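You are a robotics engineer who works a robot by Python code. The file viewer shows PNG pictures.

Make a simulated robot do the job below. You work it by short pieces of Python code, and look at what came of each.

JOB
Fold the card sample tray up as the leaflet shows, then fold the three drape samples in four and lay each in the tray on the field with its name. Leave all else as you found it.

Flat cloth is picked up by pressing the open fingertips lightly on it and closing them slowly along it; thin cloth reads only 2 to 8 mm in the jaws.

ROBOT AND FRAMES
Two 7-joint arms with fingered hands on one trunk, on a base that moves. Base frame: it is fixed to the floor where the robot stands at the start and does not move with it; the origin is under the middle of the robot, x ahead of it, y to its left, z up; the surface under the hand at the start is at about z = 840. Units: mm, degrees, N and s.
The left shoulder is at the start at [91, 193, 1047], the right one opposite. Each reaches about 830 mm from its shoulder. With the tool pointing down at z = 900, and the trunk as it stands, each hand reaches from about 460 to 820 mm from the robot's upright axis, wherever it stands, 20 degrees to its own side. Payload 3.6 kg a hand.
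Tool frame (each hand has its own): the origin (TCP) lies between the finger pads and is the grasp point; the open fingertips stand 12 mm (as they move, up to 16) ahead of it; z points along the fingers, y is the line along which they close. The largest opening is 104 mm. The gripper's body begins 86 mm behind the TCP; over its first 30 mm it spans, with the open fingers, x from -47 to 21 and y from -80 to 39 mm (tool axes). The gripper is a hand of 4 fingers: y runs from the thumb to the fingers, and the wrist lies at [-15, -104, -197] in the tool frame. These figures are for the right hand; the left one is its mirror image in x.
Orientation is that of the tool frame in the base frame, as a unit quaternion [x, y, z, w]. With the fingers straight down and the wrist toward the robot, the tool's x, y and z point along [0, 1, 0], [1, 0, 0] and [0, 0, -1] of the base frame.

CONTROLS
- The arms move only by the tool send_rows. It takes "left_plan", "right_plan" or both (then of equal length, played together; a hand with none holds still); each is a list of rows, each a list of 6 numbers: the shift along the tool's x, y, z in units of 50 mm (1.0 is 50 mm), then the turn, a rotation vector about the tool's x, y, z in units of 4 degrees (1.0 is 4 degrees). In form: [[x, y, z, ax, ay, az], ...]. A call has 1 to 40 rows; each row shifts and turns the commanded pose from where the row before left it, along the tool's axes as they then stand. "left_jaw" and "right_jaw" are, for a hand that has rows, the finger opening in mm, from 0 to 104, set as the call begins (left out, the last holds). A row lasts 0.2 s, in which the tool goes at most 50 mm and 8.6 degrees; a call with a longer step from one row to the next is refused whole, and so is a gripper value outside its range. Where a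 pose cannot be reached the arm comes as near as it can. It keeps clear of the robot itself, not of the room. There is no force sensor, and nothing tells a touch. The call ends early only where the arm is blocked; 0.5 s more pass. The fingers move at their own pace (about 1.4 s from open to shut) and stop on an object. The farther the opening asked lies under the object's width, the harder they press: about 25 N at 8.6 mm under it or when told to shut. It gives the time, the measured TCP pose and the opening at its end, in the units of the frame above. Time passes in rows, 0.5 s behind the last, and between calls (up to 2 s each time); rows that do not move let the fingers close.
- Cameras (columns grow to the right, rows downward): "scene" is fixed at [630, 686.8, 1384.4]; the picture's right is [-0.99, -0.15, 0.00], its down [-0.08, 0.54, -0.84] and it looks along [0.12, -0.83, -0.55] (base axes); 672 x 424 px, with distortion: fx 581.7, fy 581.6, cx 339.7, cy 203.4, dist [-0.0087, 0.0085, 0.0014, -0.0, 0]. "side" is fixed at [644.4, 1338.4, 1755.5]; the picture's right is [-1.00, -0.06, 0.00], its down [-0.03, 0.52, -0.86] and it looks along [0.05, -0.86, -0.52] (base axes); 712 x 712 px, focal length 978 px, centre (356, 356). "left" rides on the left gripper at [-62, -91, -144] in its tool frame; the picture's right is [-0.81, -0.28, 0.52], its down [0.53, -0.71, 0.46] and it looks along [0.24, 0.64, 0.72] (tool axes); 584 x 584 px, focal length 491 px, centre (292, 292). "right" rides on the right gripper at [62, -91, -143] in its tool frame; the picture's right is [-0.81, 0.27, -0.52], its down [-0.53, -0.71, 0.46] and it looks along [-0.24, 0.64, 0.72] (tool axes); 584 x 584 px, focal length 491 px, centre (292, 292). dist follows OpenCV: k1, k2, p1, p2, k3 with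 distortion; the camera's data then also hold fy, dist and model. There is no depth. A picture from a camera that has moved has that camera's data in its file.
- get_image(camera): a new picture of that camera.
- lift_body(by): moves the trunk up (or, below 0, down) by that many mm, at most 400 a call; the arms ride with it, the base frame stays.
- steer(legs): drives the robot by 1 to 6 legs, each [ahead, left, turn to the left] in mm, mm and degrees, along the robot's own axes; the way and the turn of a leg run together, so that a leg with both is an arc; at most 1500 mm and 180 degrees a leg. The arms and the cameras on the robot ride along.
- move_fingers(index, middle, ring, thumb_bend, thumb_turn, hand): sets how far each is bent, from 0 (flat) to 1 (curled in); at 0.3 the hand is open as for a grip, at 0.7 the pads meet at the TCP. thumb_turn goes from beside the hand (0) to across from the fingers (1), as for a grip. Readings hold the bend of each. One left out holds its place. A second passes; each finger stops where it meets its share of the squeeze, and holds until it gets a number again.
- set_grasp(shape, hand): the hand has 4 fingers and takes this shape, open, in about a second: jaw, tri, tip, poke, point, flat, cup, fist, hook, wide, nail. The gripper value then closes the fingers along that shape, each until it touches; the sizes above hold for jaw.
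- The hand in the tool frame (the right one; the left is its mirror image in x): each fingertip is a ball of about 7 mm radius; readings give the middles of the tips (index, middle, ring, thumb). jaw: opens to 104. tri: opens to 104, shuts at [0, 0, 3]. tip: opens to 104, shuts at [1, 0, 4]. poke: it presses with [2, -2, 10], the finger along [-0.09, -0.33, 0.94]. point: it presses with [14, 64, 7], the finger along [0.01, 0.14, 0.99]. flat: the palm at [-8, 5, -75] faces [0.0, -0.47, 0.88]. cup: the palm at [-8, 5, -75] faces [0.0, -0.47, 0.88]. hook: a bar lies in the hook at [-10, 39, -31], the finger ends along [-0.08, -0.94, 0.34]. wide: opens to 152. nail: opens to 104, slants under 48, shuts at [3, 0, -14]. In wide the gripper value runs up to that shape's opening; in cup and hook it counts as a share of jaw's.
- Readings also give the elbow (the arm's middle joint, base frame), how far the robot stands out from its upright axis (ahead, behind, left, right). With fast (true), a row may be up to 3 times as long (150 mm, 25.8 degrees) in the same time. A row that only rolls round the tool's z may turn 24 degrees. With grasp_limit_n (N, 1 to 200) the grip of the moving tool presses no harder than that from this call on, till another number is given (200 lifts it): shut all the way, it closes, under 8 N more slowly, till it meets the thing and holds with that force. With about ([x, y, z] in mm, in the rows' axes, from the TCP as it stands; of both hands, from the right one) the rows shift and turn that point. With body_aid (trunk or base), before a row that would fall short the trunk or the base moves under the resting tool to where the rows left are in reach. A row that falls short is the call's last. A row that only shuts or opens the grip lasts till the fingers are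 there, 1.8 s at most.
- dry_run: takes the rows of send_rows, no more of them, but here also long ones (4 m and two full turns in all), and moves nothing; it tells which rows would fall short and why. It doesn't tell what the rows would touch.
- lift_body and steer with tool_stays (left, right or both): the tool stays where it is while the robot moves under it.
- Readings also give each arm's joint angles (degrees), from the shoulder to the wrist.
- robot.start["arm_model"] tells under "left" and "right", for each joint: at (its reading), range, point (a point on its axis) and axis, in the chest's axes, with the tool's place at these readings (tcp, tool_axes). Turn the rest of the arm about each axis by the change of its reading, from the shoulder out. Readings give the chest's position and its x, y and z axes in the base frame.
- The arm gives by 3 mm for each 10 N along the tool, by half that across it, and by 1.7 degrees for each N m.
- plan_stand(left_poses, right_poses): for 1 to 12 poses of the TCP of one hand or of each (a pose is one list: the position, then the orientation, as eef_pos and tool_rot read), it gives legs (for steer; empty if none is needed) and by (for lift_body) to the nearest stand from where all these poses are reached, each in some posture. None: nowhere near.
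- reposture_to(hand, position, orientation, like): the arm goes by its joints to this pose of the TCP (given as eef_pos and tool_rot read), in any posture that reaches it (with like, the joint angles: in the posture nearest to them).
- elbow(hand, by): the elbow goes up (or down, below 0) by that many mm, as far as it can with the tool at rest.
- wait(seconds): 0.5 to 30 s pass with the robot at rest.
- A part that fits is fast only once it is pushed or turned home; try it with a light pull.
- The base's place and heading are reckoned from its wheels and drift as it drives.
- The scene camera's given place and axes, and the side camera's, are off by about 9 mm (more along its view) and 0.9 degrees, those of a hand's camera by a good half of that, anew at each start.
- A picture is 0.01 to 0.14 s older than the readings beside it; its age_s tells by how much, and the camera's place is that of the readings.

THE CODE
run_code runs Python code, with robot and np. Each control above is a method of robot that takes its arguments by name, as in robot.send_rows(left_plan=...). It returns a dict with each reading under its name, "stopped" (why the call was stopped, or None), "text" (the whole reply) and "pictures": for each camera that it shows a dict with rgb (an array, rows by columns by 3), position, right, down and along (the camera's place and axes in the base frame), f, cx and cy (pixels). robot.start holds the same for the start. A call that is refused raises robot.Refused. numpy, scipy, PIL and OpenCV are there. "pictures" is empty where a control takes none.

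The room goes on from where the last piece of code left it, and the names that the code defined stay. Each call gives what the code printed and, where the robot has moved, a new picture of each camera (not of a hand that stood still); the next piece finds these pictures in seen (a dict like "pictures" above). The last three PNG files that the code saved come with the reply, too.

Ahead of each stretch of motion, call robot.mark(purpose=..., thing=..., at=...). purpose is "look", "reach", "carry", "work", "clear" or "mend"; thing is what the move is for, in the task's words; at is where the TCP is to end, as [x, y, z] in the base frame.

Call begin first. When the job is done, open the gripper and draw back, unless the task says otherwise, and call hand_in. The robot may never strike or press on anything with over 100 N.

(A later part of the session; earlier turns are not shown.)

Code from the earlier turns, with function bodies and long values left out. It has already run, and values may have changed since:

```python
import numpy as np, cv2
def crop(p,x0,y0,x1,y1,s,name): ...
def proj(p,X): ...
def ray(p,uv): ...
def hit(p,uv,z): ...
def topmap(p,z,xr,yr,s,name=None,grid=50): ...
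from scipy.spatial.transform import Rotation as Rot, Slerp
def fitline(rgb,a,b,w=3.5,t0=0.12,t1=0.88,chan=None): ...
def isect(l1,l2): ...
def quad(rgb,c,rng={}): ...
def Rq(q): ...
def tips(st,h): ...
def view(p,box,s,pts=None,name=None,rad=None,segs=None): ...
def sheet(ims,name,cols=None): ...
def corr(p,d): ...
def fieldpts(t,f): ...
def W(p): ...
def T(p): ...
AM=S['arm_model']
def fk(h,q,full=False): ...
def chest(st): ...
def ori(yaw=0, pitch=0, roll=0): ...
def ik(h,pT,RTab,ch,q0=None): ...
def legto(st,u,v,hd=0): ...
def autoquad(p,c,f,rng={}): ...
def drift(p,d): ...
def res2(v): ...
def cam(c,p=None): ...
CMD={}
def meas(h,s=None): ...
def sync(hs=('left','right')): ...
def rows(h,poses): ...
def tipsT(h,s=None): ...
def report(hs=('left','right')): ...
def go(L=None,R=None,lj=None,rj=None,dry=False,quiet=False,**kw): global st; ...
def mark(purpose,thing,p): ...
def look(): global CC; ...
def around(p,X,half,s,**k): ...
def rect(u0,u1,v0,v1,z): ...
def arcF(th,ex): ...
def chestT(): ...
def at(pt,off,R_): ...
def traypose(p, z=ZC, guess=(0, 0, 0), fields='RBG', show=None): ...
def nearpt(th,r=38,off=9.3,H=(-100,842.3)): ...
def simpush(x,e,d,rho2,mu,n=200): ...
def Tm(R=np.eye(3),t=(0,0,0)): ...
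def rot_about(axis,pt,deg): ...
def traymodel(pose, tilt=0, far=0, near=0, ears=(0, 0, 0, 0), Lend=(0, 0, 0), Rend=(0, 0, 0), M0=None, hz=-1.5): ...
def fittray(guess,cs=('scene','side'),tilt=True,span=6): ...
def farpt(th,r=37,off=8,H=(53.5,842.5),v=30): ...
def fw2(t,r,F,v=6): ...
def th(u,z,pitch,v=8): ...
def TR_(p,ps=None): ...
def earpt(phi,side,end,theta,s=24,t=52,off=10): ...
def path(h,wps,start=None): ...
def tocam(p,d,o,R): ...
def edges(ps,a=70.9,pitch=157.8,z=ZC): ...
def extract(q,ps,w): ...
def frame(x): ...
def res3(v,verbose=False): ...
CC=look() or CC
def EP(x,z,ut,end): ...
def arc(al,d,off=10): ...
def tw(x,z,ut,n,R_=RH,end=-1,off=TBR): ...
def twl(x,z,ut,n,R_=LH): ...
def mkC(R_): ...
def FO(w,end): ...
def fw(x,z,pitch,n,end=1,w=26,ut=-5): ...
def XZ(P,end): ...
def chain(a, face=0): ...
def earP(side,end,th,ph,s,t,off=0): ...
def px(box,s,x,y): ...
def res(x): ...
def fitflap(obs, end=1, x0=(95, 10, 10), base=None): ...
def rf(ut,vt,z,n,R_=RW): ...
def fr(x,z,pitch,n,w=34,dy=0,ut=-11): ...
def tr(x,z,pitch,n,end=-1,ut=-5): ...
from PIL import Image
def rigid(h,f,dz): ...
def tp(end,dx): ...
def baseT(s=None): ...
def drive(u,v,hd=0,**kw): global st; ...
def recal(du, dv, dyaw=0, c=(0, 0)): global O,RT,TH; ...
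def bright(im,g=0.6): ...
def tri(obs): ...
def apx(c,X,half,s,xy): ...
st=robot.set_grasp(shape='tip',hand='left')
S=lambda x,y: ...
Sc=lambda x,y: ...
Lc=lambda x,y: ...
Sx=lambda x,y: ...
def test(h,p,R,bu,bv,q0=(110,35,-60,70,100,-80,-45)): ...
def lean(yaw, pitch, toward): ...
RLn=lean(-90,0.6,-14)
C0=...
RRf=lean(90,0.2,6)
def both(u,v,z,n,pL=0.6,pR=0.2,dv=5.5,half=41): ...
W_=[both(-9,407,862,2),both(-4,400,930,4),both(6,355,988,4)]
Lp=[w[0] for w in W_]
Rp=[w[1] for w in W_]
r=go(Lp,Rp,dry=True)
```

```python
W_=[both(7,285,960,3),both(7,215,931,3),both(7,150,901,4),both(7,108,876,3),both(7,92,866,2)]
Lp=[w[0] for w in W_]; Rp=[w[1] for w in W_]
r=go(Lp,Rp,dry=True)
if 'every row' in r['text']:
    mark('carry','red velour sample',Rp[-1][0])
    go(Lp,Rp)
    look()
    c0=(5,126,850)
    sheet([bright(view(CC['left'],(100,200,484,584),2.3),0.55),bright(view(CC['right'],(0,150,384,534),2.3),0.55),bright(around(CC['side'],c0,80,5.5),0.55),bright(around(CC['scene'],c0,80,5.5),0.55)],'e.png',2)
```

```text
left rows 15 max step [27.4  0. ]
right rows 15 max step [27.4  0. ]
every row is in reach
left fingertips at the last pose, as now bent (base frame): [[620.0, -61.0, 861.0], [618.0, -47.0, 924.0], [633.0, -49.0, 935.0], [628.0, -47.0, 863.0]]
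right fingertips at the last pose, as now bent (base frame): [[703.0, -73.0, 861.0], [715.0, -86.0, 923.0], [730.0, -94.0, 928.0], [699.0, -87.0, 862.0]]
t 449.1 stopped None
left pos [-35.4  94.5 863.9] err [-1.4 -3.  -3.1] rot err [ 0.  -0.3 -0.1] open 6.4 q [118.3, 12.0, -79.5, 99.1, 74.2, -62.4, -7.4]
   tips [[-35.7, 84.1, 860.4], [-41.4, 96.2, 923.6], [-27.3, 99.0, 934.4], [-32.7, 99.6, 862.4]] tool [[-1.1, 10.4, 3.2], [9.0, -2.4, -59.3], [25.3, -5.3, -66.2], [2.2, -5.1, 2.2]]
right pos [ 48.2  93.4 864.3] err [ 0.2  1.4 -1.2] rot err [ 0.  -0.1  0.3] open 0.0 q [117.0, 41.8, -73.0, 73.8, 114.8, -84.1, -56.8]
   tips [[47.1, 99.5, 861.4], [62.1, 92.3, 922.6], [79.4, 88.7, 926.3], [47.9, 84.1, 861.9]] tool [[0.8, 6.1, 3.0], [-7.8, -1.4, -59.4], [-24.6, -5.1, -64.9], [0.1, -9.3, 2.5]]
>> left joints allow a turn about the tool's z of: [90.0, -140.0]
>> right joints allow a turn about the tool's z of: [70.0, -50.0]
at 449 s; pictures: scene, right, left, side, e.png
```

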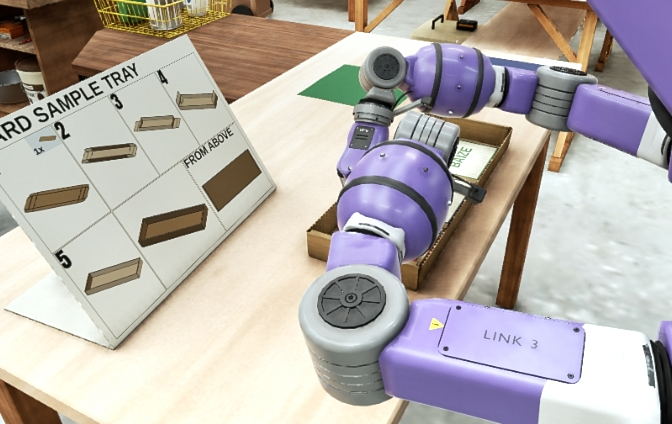

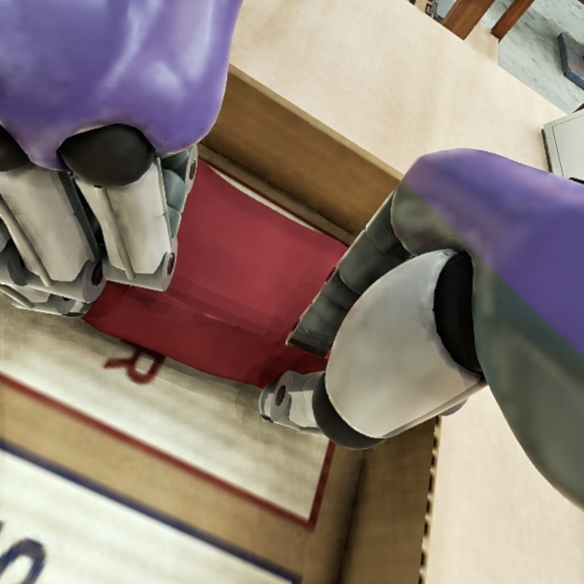

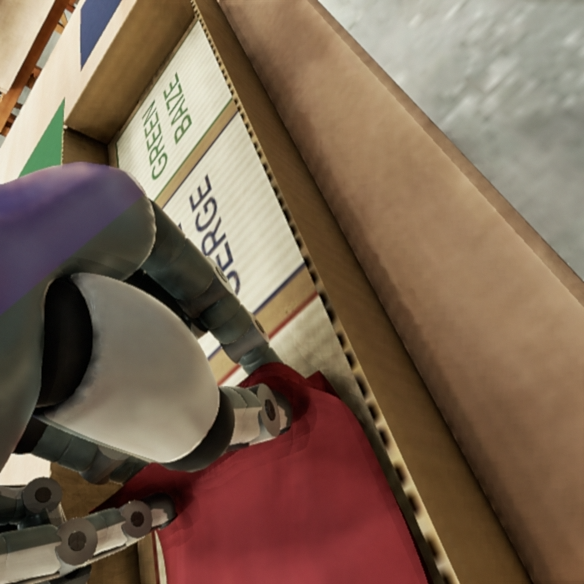

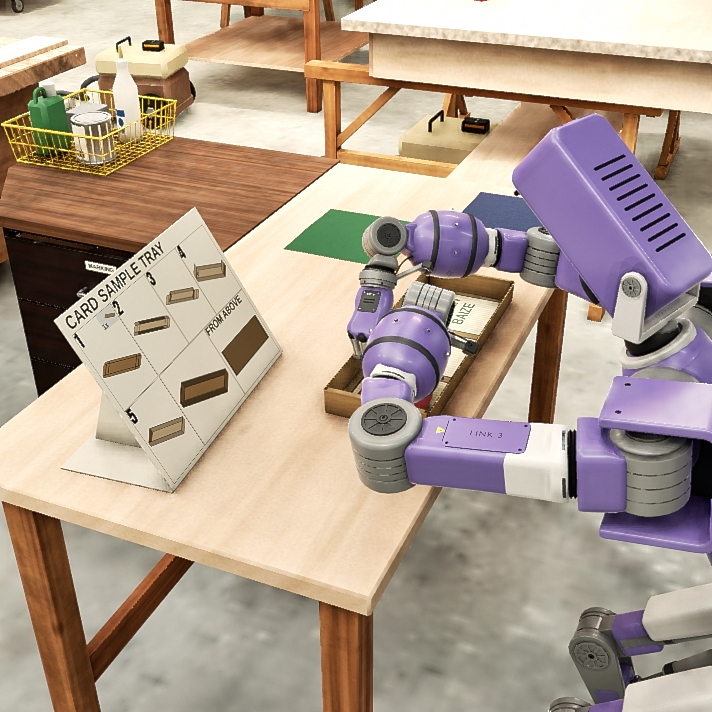

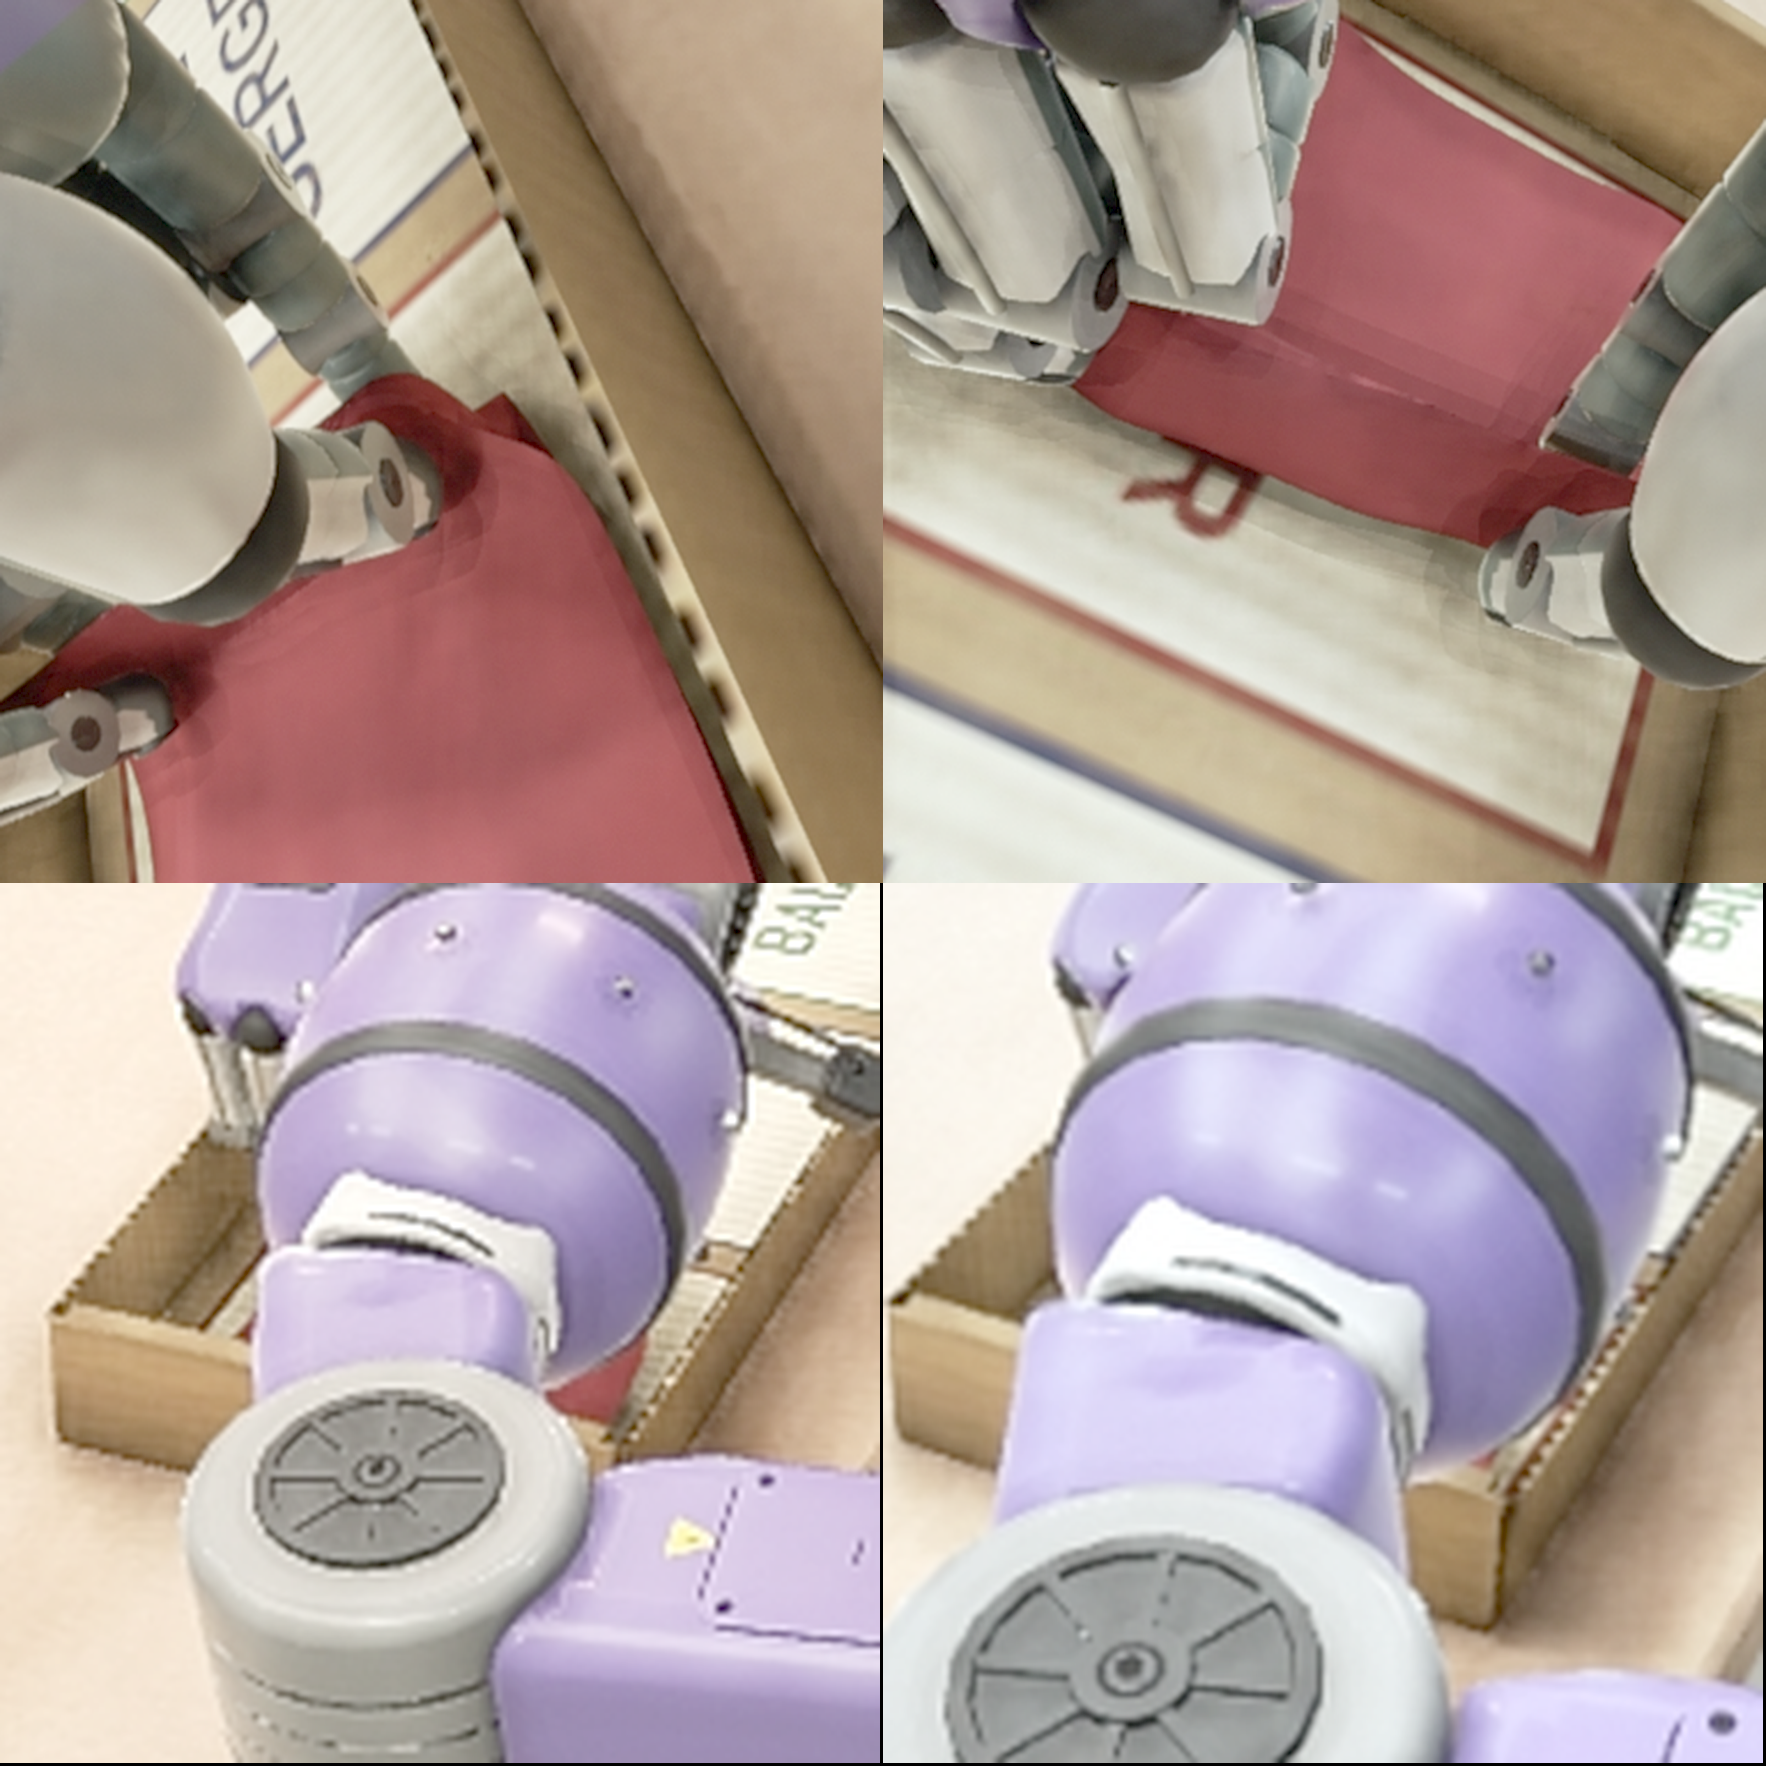

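```python
W_=[both(7,86,867,2),both(7,42,868,4),both(6,28,905,2)]
Lp=[w[0] for w in W_]+[((-70,150,985),lean(-70,-6,-8),6)]; Rp=[w[1] for w in W_]+[((45,15,960),lean(70,-8,0),6)]
r=go(Lp,Rp,dry=True)
if 'every row' in r['text']:
    mark('clear','red velour sample',Rp[-1][0])
    go(Lp,Rp,lj=34,rj=34)
    look()
    sheet([bright(topmap(CC['right'],848,(-100,110),(10,230),4,grid=50),0.7),bright(topmap(CC['left'],848,(-100,110),(10,230),4,grid=50),0.7),bright(around(CC['side'],c0,80,5.5),0.7),bright(around(CC['scene'],c0,80,5.5),0.7)],'e.png',2)
```

```text
left rows 14 max step [30.5  3.6]
right rows 14 max step [22.4  3.8]
every row is in reach
left fingertips at the last pose, as now bent (base frame): [[607.0, 0.0, 981.0], [607.0, 22.0, 1041.0], [623.0, 27.0, 1049.0], [610.0, 16.0, 980.0]]
right fingertips at the last pose, as now bent (base frame): [[677.0, -145.0, 956.0], [673.0, -164.0, 1018.0], [684.0, -178.0, 1024.0], [668.0, -157.0, 955.0]]
t 452.4 stopped None
left pos [-73.5 146.8 980.9] err [-3.5 -3.2 -4.1] rot err [ 0.1 -0.5 -0.1] open 35.5 q [125.0, 23.3, -67.8, 117.1, 75.3, -70.0, 22.1]
   tips [[-65.6, 124.3, 981.0], [-75.3, 158.7, 1027.2], [-62.2, 167.0, 1037.7], [-81.3, 169.7, 974.8]] tool [[-0.2, 23.6, 3.6], [8.9, -4.6, -46.8], [25.3, -6.6, -55.5], [-0.3, -24.8, 2.3]]
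right pos [ 45.4  16.4 959.8] err [ 0.4  1.4 -0.2] rot err [ 0.3 -0.4  0.3] open 34.3 q [120.8, 59.7, -66.5, 85.4, 117.3, -76.1, -44.1]
   tips [[53.8, 39.4, 959.0], [48.5, 3.8, 1005.3], [63.2, -6.5, 1014.5], [37.1, -6.9, 953.2]] tool [[-0.2, 24.1, 4.4], [-7.4, -4.1, -46.6], [-24.8, -7.4, -56.3], [0.0, -25.4, 2.9]]
>> left joints allow a turn about the tool's z of: [180.0, -160.0]
>> right joints allow a turn about the tool's z of: [230.0, -70.0]
at 452 s; pictures: scene, right, left, side, e.png
```

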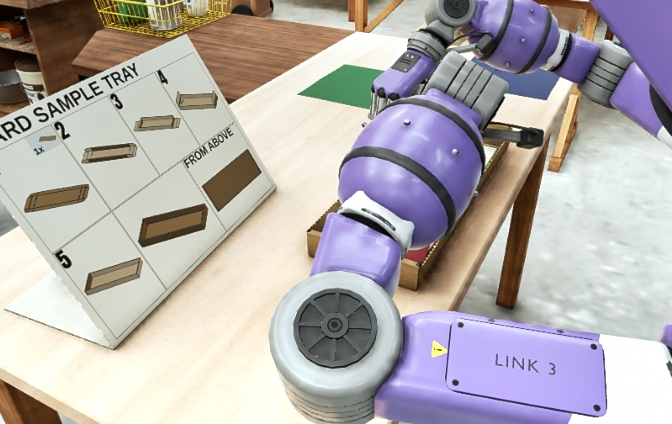

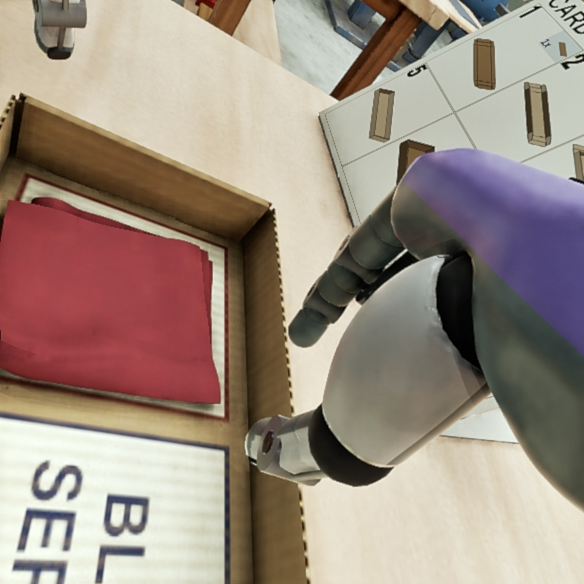

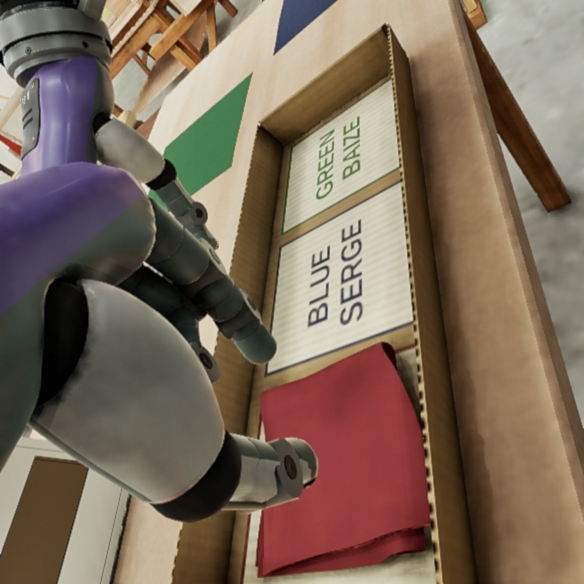

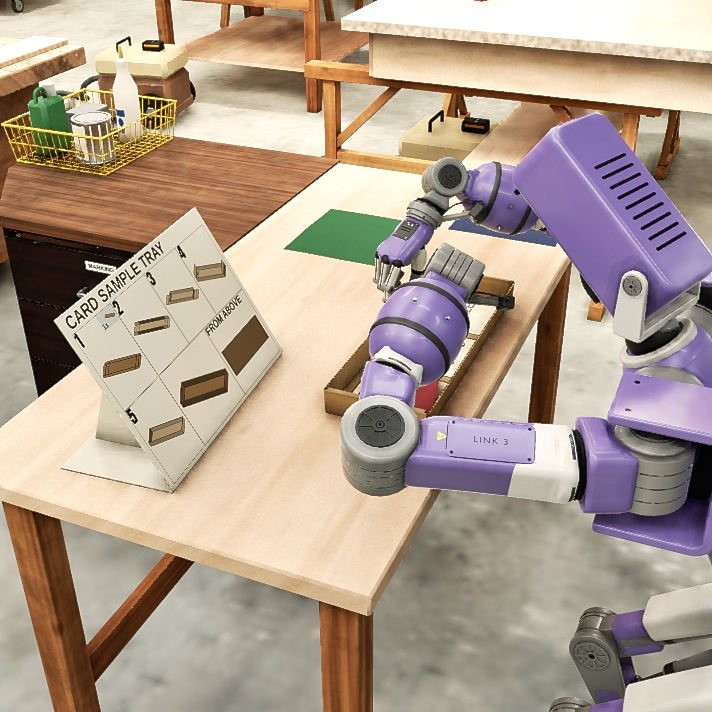

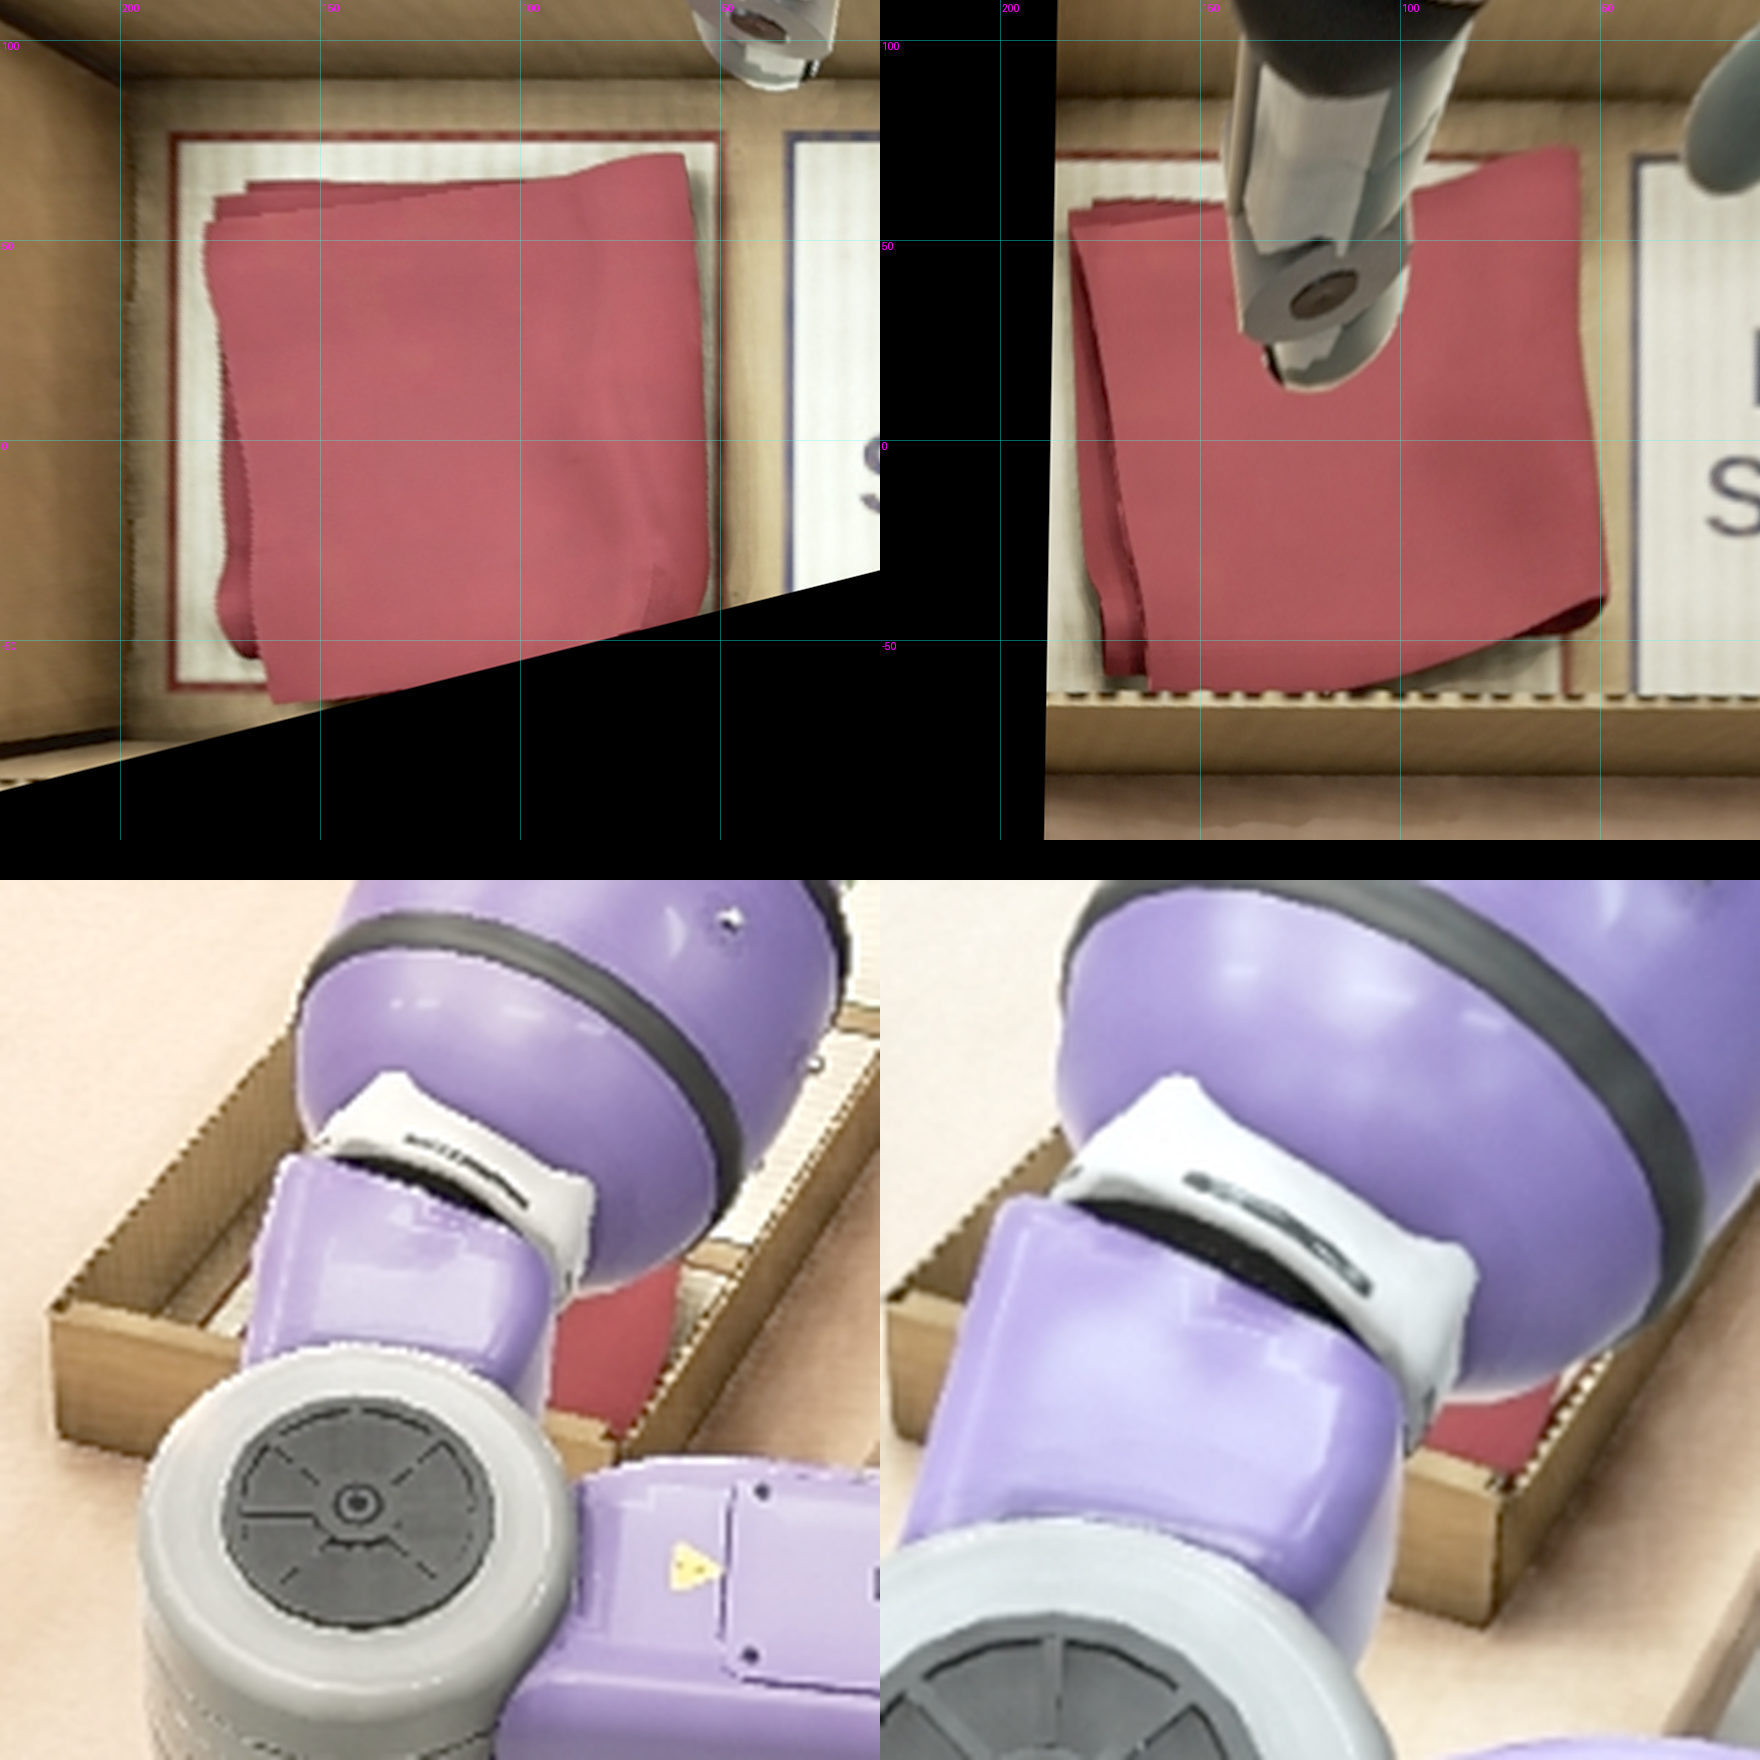

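```python
import inspect
look()
print(st['text'])
print(baseT())
ims=[Image.fromarray(CC[c]['rgb']) for c in ('scene','side')]
sheet([ims[0].resize((1008,636)),ims[1].resize((890,890))],'e.png')
sheet([Image.fromarray(CC[c]['rgb']) for c in ('left','right')],'g.png')
sheet([topmap(CC[c],840,(-200,600),(-950,600),0.6) for c in ('scene','side')],'h.png')
```

```text
t: 452.4
left_eef_pos: [605.8, 11.0, 980.9]
left_tool_rot: [0.995, -0.002, 0.07, 0.077]
left_opening: 35.5
left_shape: tip
left_bend: [0.57, 0.93, 0.95, 0.57, 1.0]
left_fingertips: [[-0.2, 23.6, 3.6], [8.9, -4.6, -46.8], [25.3, -6.6, -55.5], [-0.3, -24.8, 2.3]]
left_joint angles: [125.0, 23.3, -67.8, 117.1, 75.3, -70.0, 22.1]
left_elbow: [683.7, 401.1, 1057.2]
right_eef_pos: [673.9, -151.8, 959.8]
right_tool_rot: [0.336, 0.939, 0.068, 0.027]
right_opening: 34.3
right_shape: tip
right_bend: [0.56, 0.93, 0.95, 0.57, 1.0]
right_fingertips: [[-0.2, 24.1, 4.4], [-7.4, -4.1, -46.6], [-24.8, -7.4, -56.3], [0.0, -25.4, 2.9]]
right_joint angles: [120.8, 59.7, -66.5, 85.4, 117.3, -76.1, -44.1]
right_elbow: [326.8, -256.2, 1044.9]
left joints allow a turn about the tool's z of: [180.0, -160.0]
right joints allow a turn about the tool's z of: [230.0, -70.0]
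trunk travel left (down, up): [-275.0, 261.0]
robot x, y, heading: [221.9, 257.5, -19.4]
stands out: [611.0, 288.0, 358.0, 517.0]
chest position: [290.3, 231.7, 1060.6]
chest axes: [[0.7685, -0.2724, -0.579], [0.3341, 0.9425, 0.0001], [0.5457, -0.1935, 0.8153]]
(array([-518.00063568,  249.72231169]), np.float64(0.26419277640818706))
at 452 s; pictures: g.png, h.png
```

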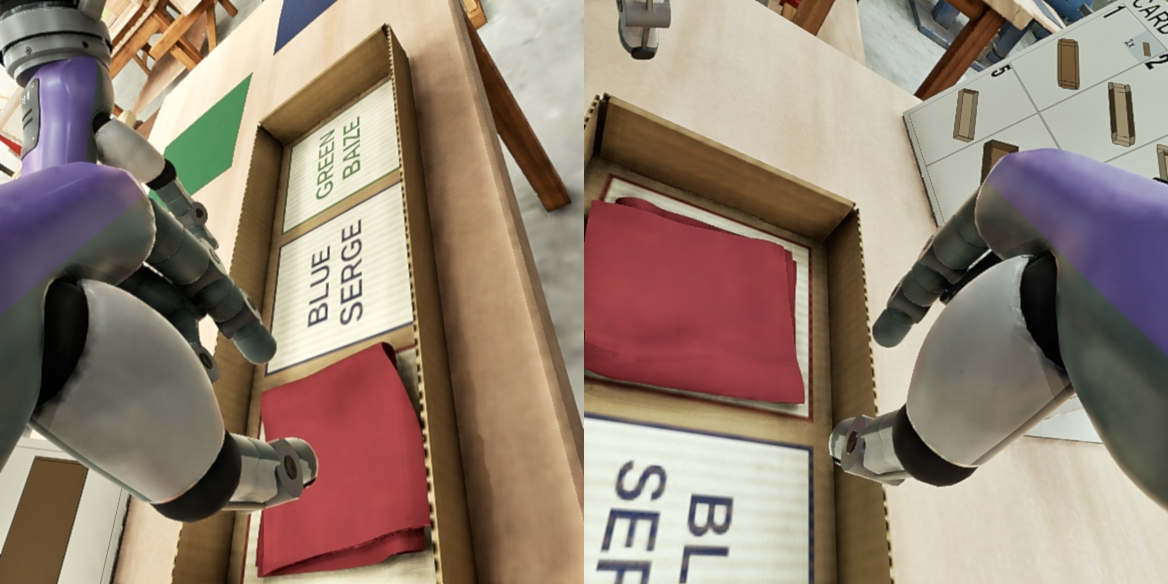

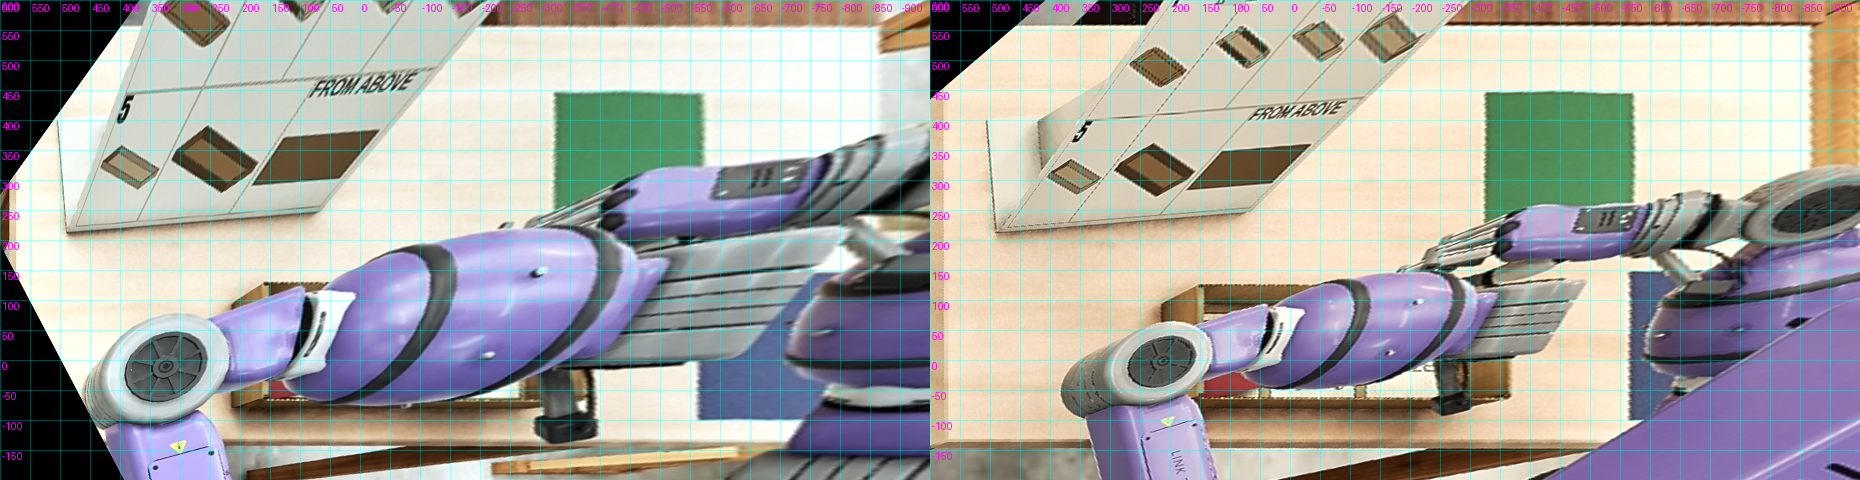

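View /tmp/e.png

```text
The path /tmp/e.png does not exist. Please provide a valid path.
```

```python
import os; print(os.getcwd())
S00={c:cam(c,robot.start['pictures'][c]) for c in ('scene','side')}
a=[view(S00['scene'],(0,0,420,424),2.2),view(CC['scene'],(0,0,420,424),2.2)]
sheet(a,'e.png')
a=[view(S00['side'],(0,100,400,500),2.3),view(CC['side'],(0,100,400,500),2.3)]
sheet(a,'g.png')
sheet([topmap(S00['side'],840,(100,600),(-50,600),1.4),topmap(CC['side'],840,(100,600),(-50,600),1.4)],'h.png')
```

```text
/workdir/runs/start0
at 452 s; pictures: e.png, g.png, h.png
```

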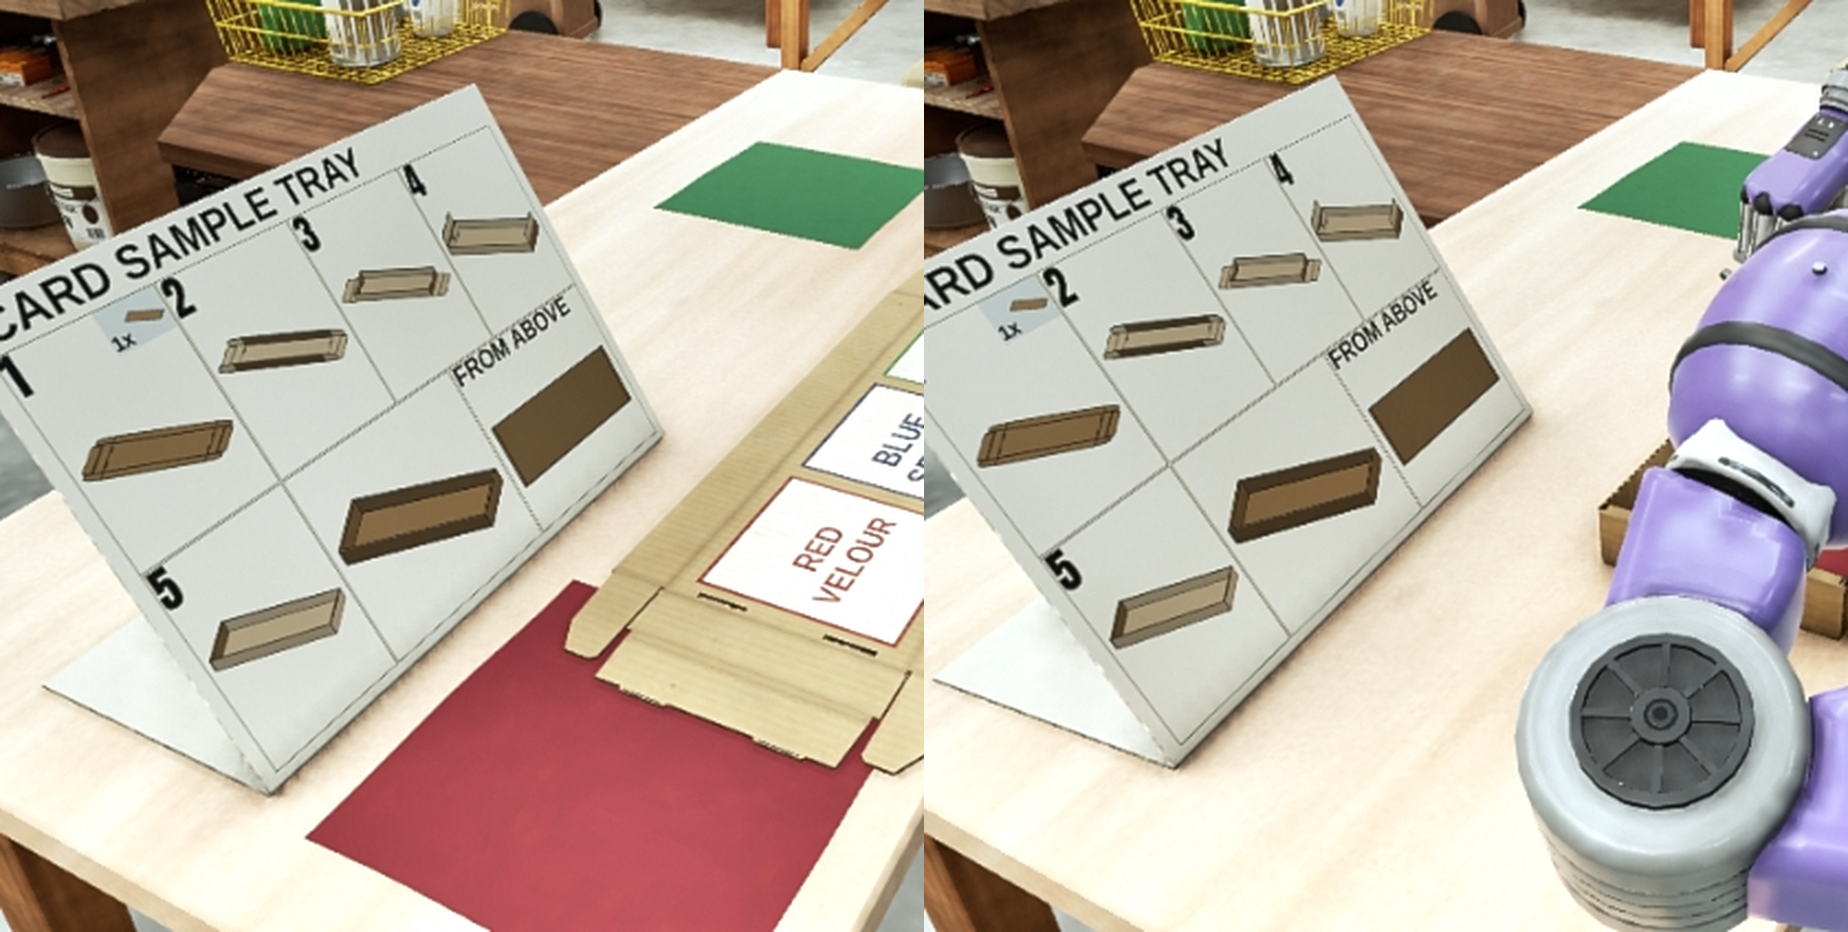

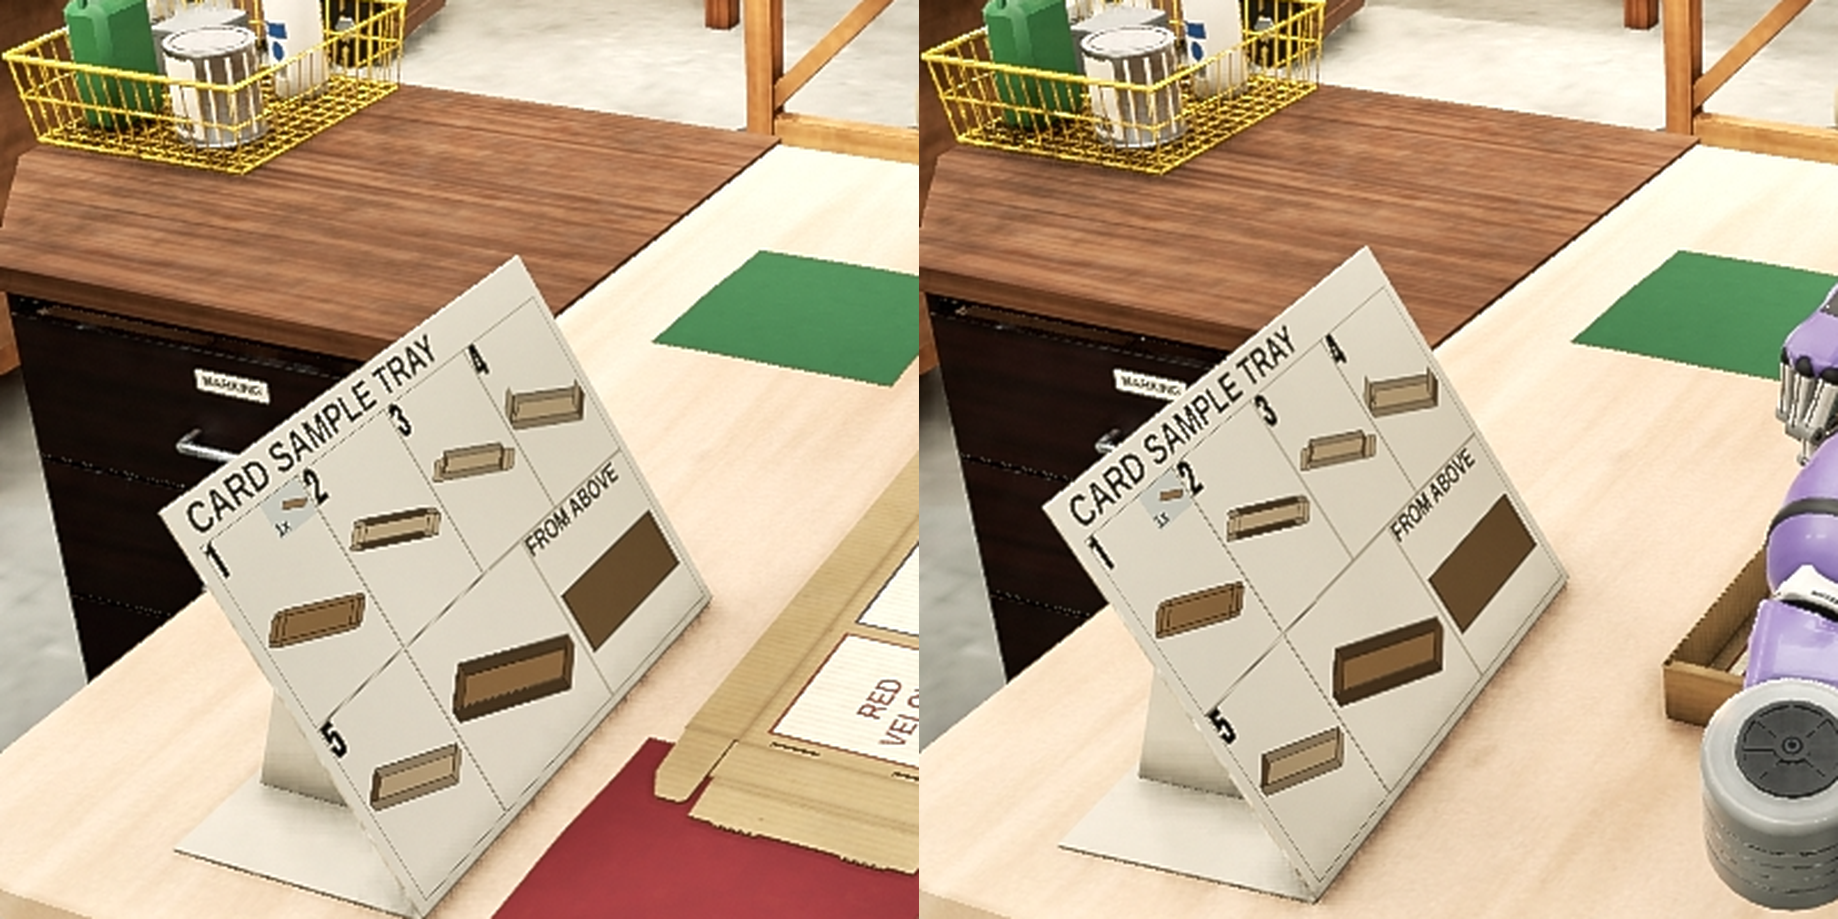

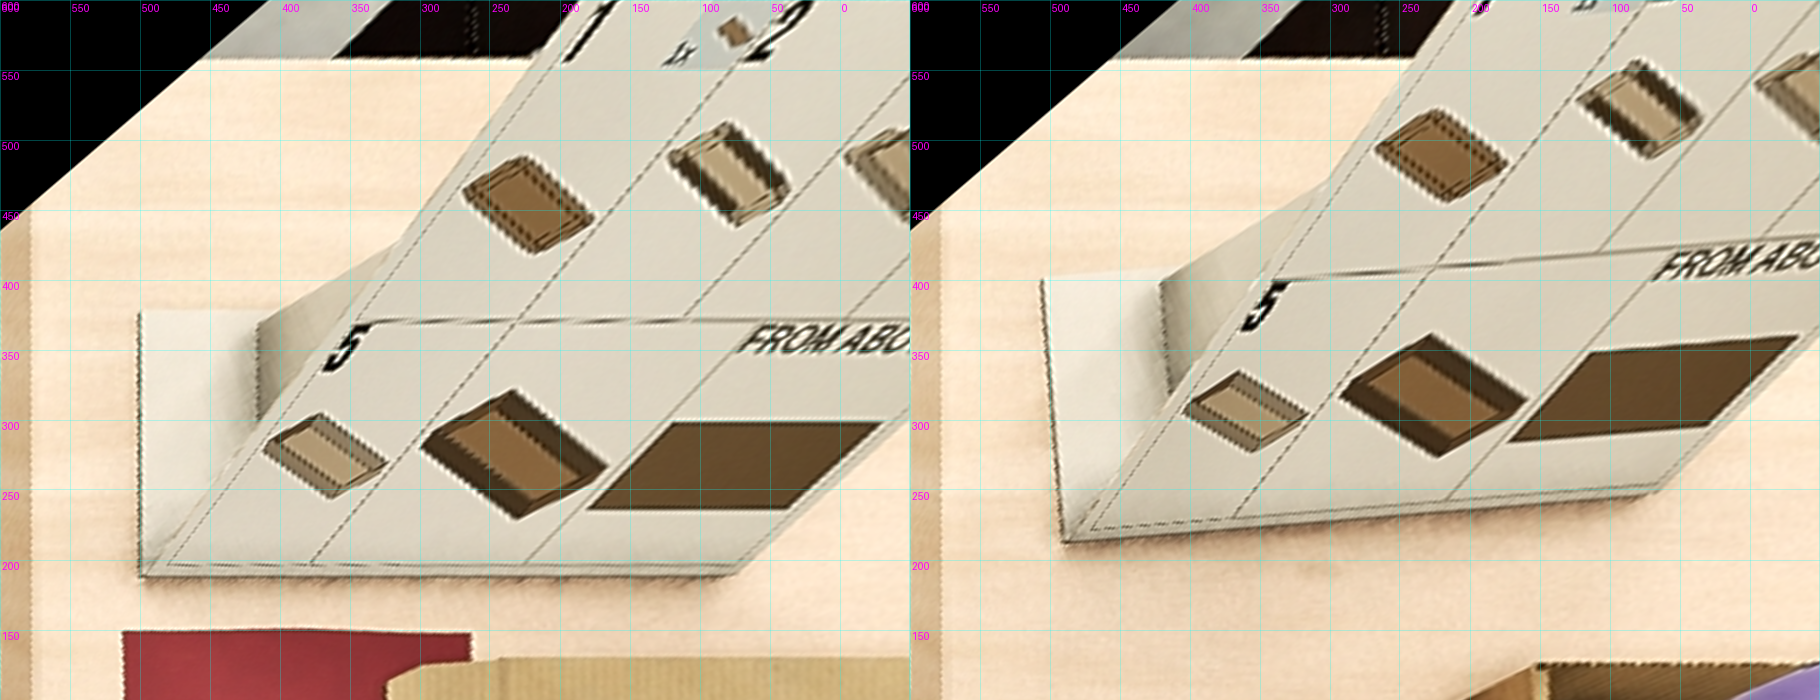

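```python
sc=lambda x,y:(x/2.2-0.5,y/2.2-0.5); sd_=lambda x,y:(x/2.3-0.5,y/2.3+100-0.5)
for nm,cs_,o1,o2,ptsx in (('start',S00,0,0,{'TR':((474,84),(518,256)),'BR':((664,436),(713,600)),'BL':((272,795),(420,918)),'back':((41,688),(174,852))}),
                 ('now',CC,924,920,{'TR':((1337,74),(1367,246)),'BR':((1532,412),(1568,578)),'BL':((1177,768),(1316,901)),'back':((931,681),(1059,845))})):
    for k,(a,b) in ptsx.items():
        print(nm,k,tri([(cs_['scene'],sc(a[0]-o1,a[1])),(cs_['side'],sd_(b[0]-o2,b[1]))]))
print(AM['left']['range'],AM['right']['range'])
```

```text
start TR (array([ 339.5,   77.7, 1101.1]), [0.0, 0.0])
start BR (array([185.3,  84.6, 844.3]), [0.1, 0.1])
start BL (array([191.9, 495.3, 837.5]), [1.1, 0.9])
start back (array([377.9, 500.3, 839. ]), [0.2, 0.2])
now TR (array([ 403.9,   71.3, 1097.4]), [0.7, 0.6])
now BR (array([253.1,  62.5, 836. ]), [0.0, 0.0])
now BL (array([216.4, 485.5, 836.8]), [0.6, 0.5])
now back (array([400.3, 506.6, 841.5]), [0.5, 0.4])
[[-66.0, 170.0], [-23.0, 147.0], [-147.0, 147.0], [2.0, 144.0], [-164.0, 164.0], [-115.0, 115.0], [-172.0, 172.0]] [[-66.0, 170.0], [-23.0, 147.0], [-147.0, 147.0], [2.0, 144.0], [-164.0, 164.0], [-115.0, 115.0], [-172.0, 172.0]]
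at 452 s; pictures: none, as the robot has not moved
```

```python
cp,cR=chestT(); b0=baseT()[0]
def edgeori(side,psi,delta,ytilt=30):
    s=1 if side=='right' else -1
    y=np.array([np.cos(np.radians(ytilt)),0,-np.sin(np.radians(ytilt))]); dn=np.array([y[2],0,-y[0]])
    z=np.cos(np.radians(delta))*np.array([0,s,0.])+np.sin(np.radians(delta))*dn
    R=np.stack([np.cross(y,z),y,z],1)
    return Rot.from_euler('z',-s*psi+4.7,degrees=True).as_matrix()@R
for psi,delta,yt in((20,10,30),(25,15,25),(30,15,25),(30,25,20),(35,20,20)):
    for h,p in(('right',(297,84,925)),('left',(263,482,925))):
        R=edgeori(h,psi,delta,yt); w=np.array(p)+R@np.array([-15 if h=='right' else 15,-104,-197])
        print(psi,delta,yt,h,test(h,p,R,b0[0],b0[1],st[h+'_joint angles']),w.round(), 'turn',round(np.degrees(Rot.from_matrix(R@CMD[h][1].T).magnitude())))
```

```text
20 10 30 right ([118, 18, -70, 11, 132, -53, 35], 7.3, 9) [168. -84. 994.] turn 127
20 10 30 left ([96, 29, -21, 49, 79, -57, 61], 0.0, 47) [108. 627. 994.] turn 138
25 15 25 right ([110, 18, -29, 24, 84, -54, 43], 0.0, 22) [ 156.  -71. 1002.] turn 124
25 15 25 left ([95, 32, -26, 57, 74, -52, 67], 0.0, 55) [  98.  612. 1002.] turn 134
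30 15 25 right ([108, 27, -51, 40, 95, -43, 60], 0.0, 38) [ 143.  -58. 1002.] turn 127
30 15 25 left ([92, 33, -27, 63, 66, -50, 79], 0.0, 56) [  88.  597. 1002.] turn 138
30 25 20 right ([111, 23, -46, 36, 84, -50, 53], 0.0, 34) [ 151.  -52. 1026.] turn 119
30 25 20 left ([98, 35, -35, 61, 67, -53, 74], 0.0, 58) [  97.  592. 1026.] turn 130
35 20 20 right ([107, 30, -53, 49, 81, -40, 71], 0.0, 47) [ 132.  -40. 1011.] turn 125
35 20 20 left ([91, 33, -27, 69, 55, -51, 85], 0.0, 56) [  80.  578. 1011.] turn 136
at 452 s; pictures: none, as the robot has not moved
```

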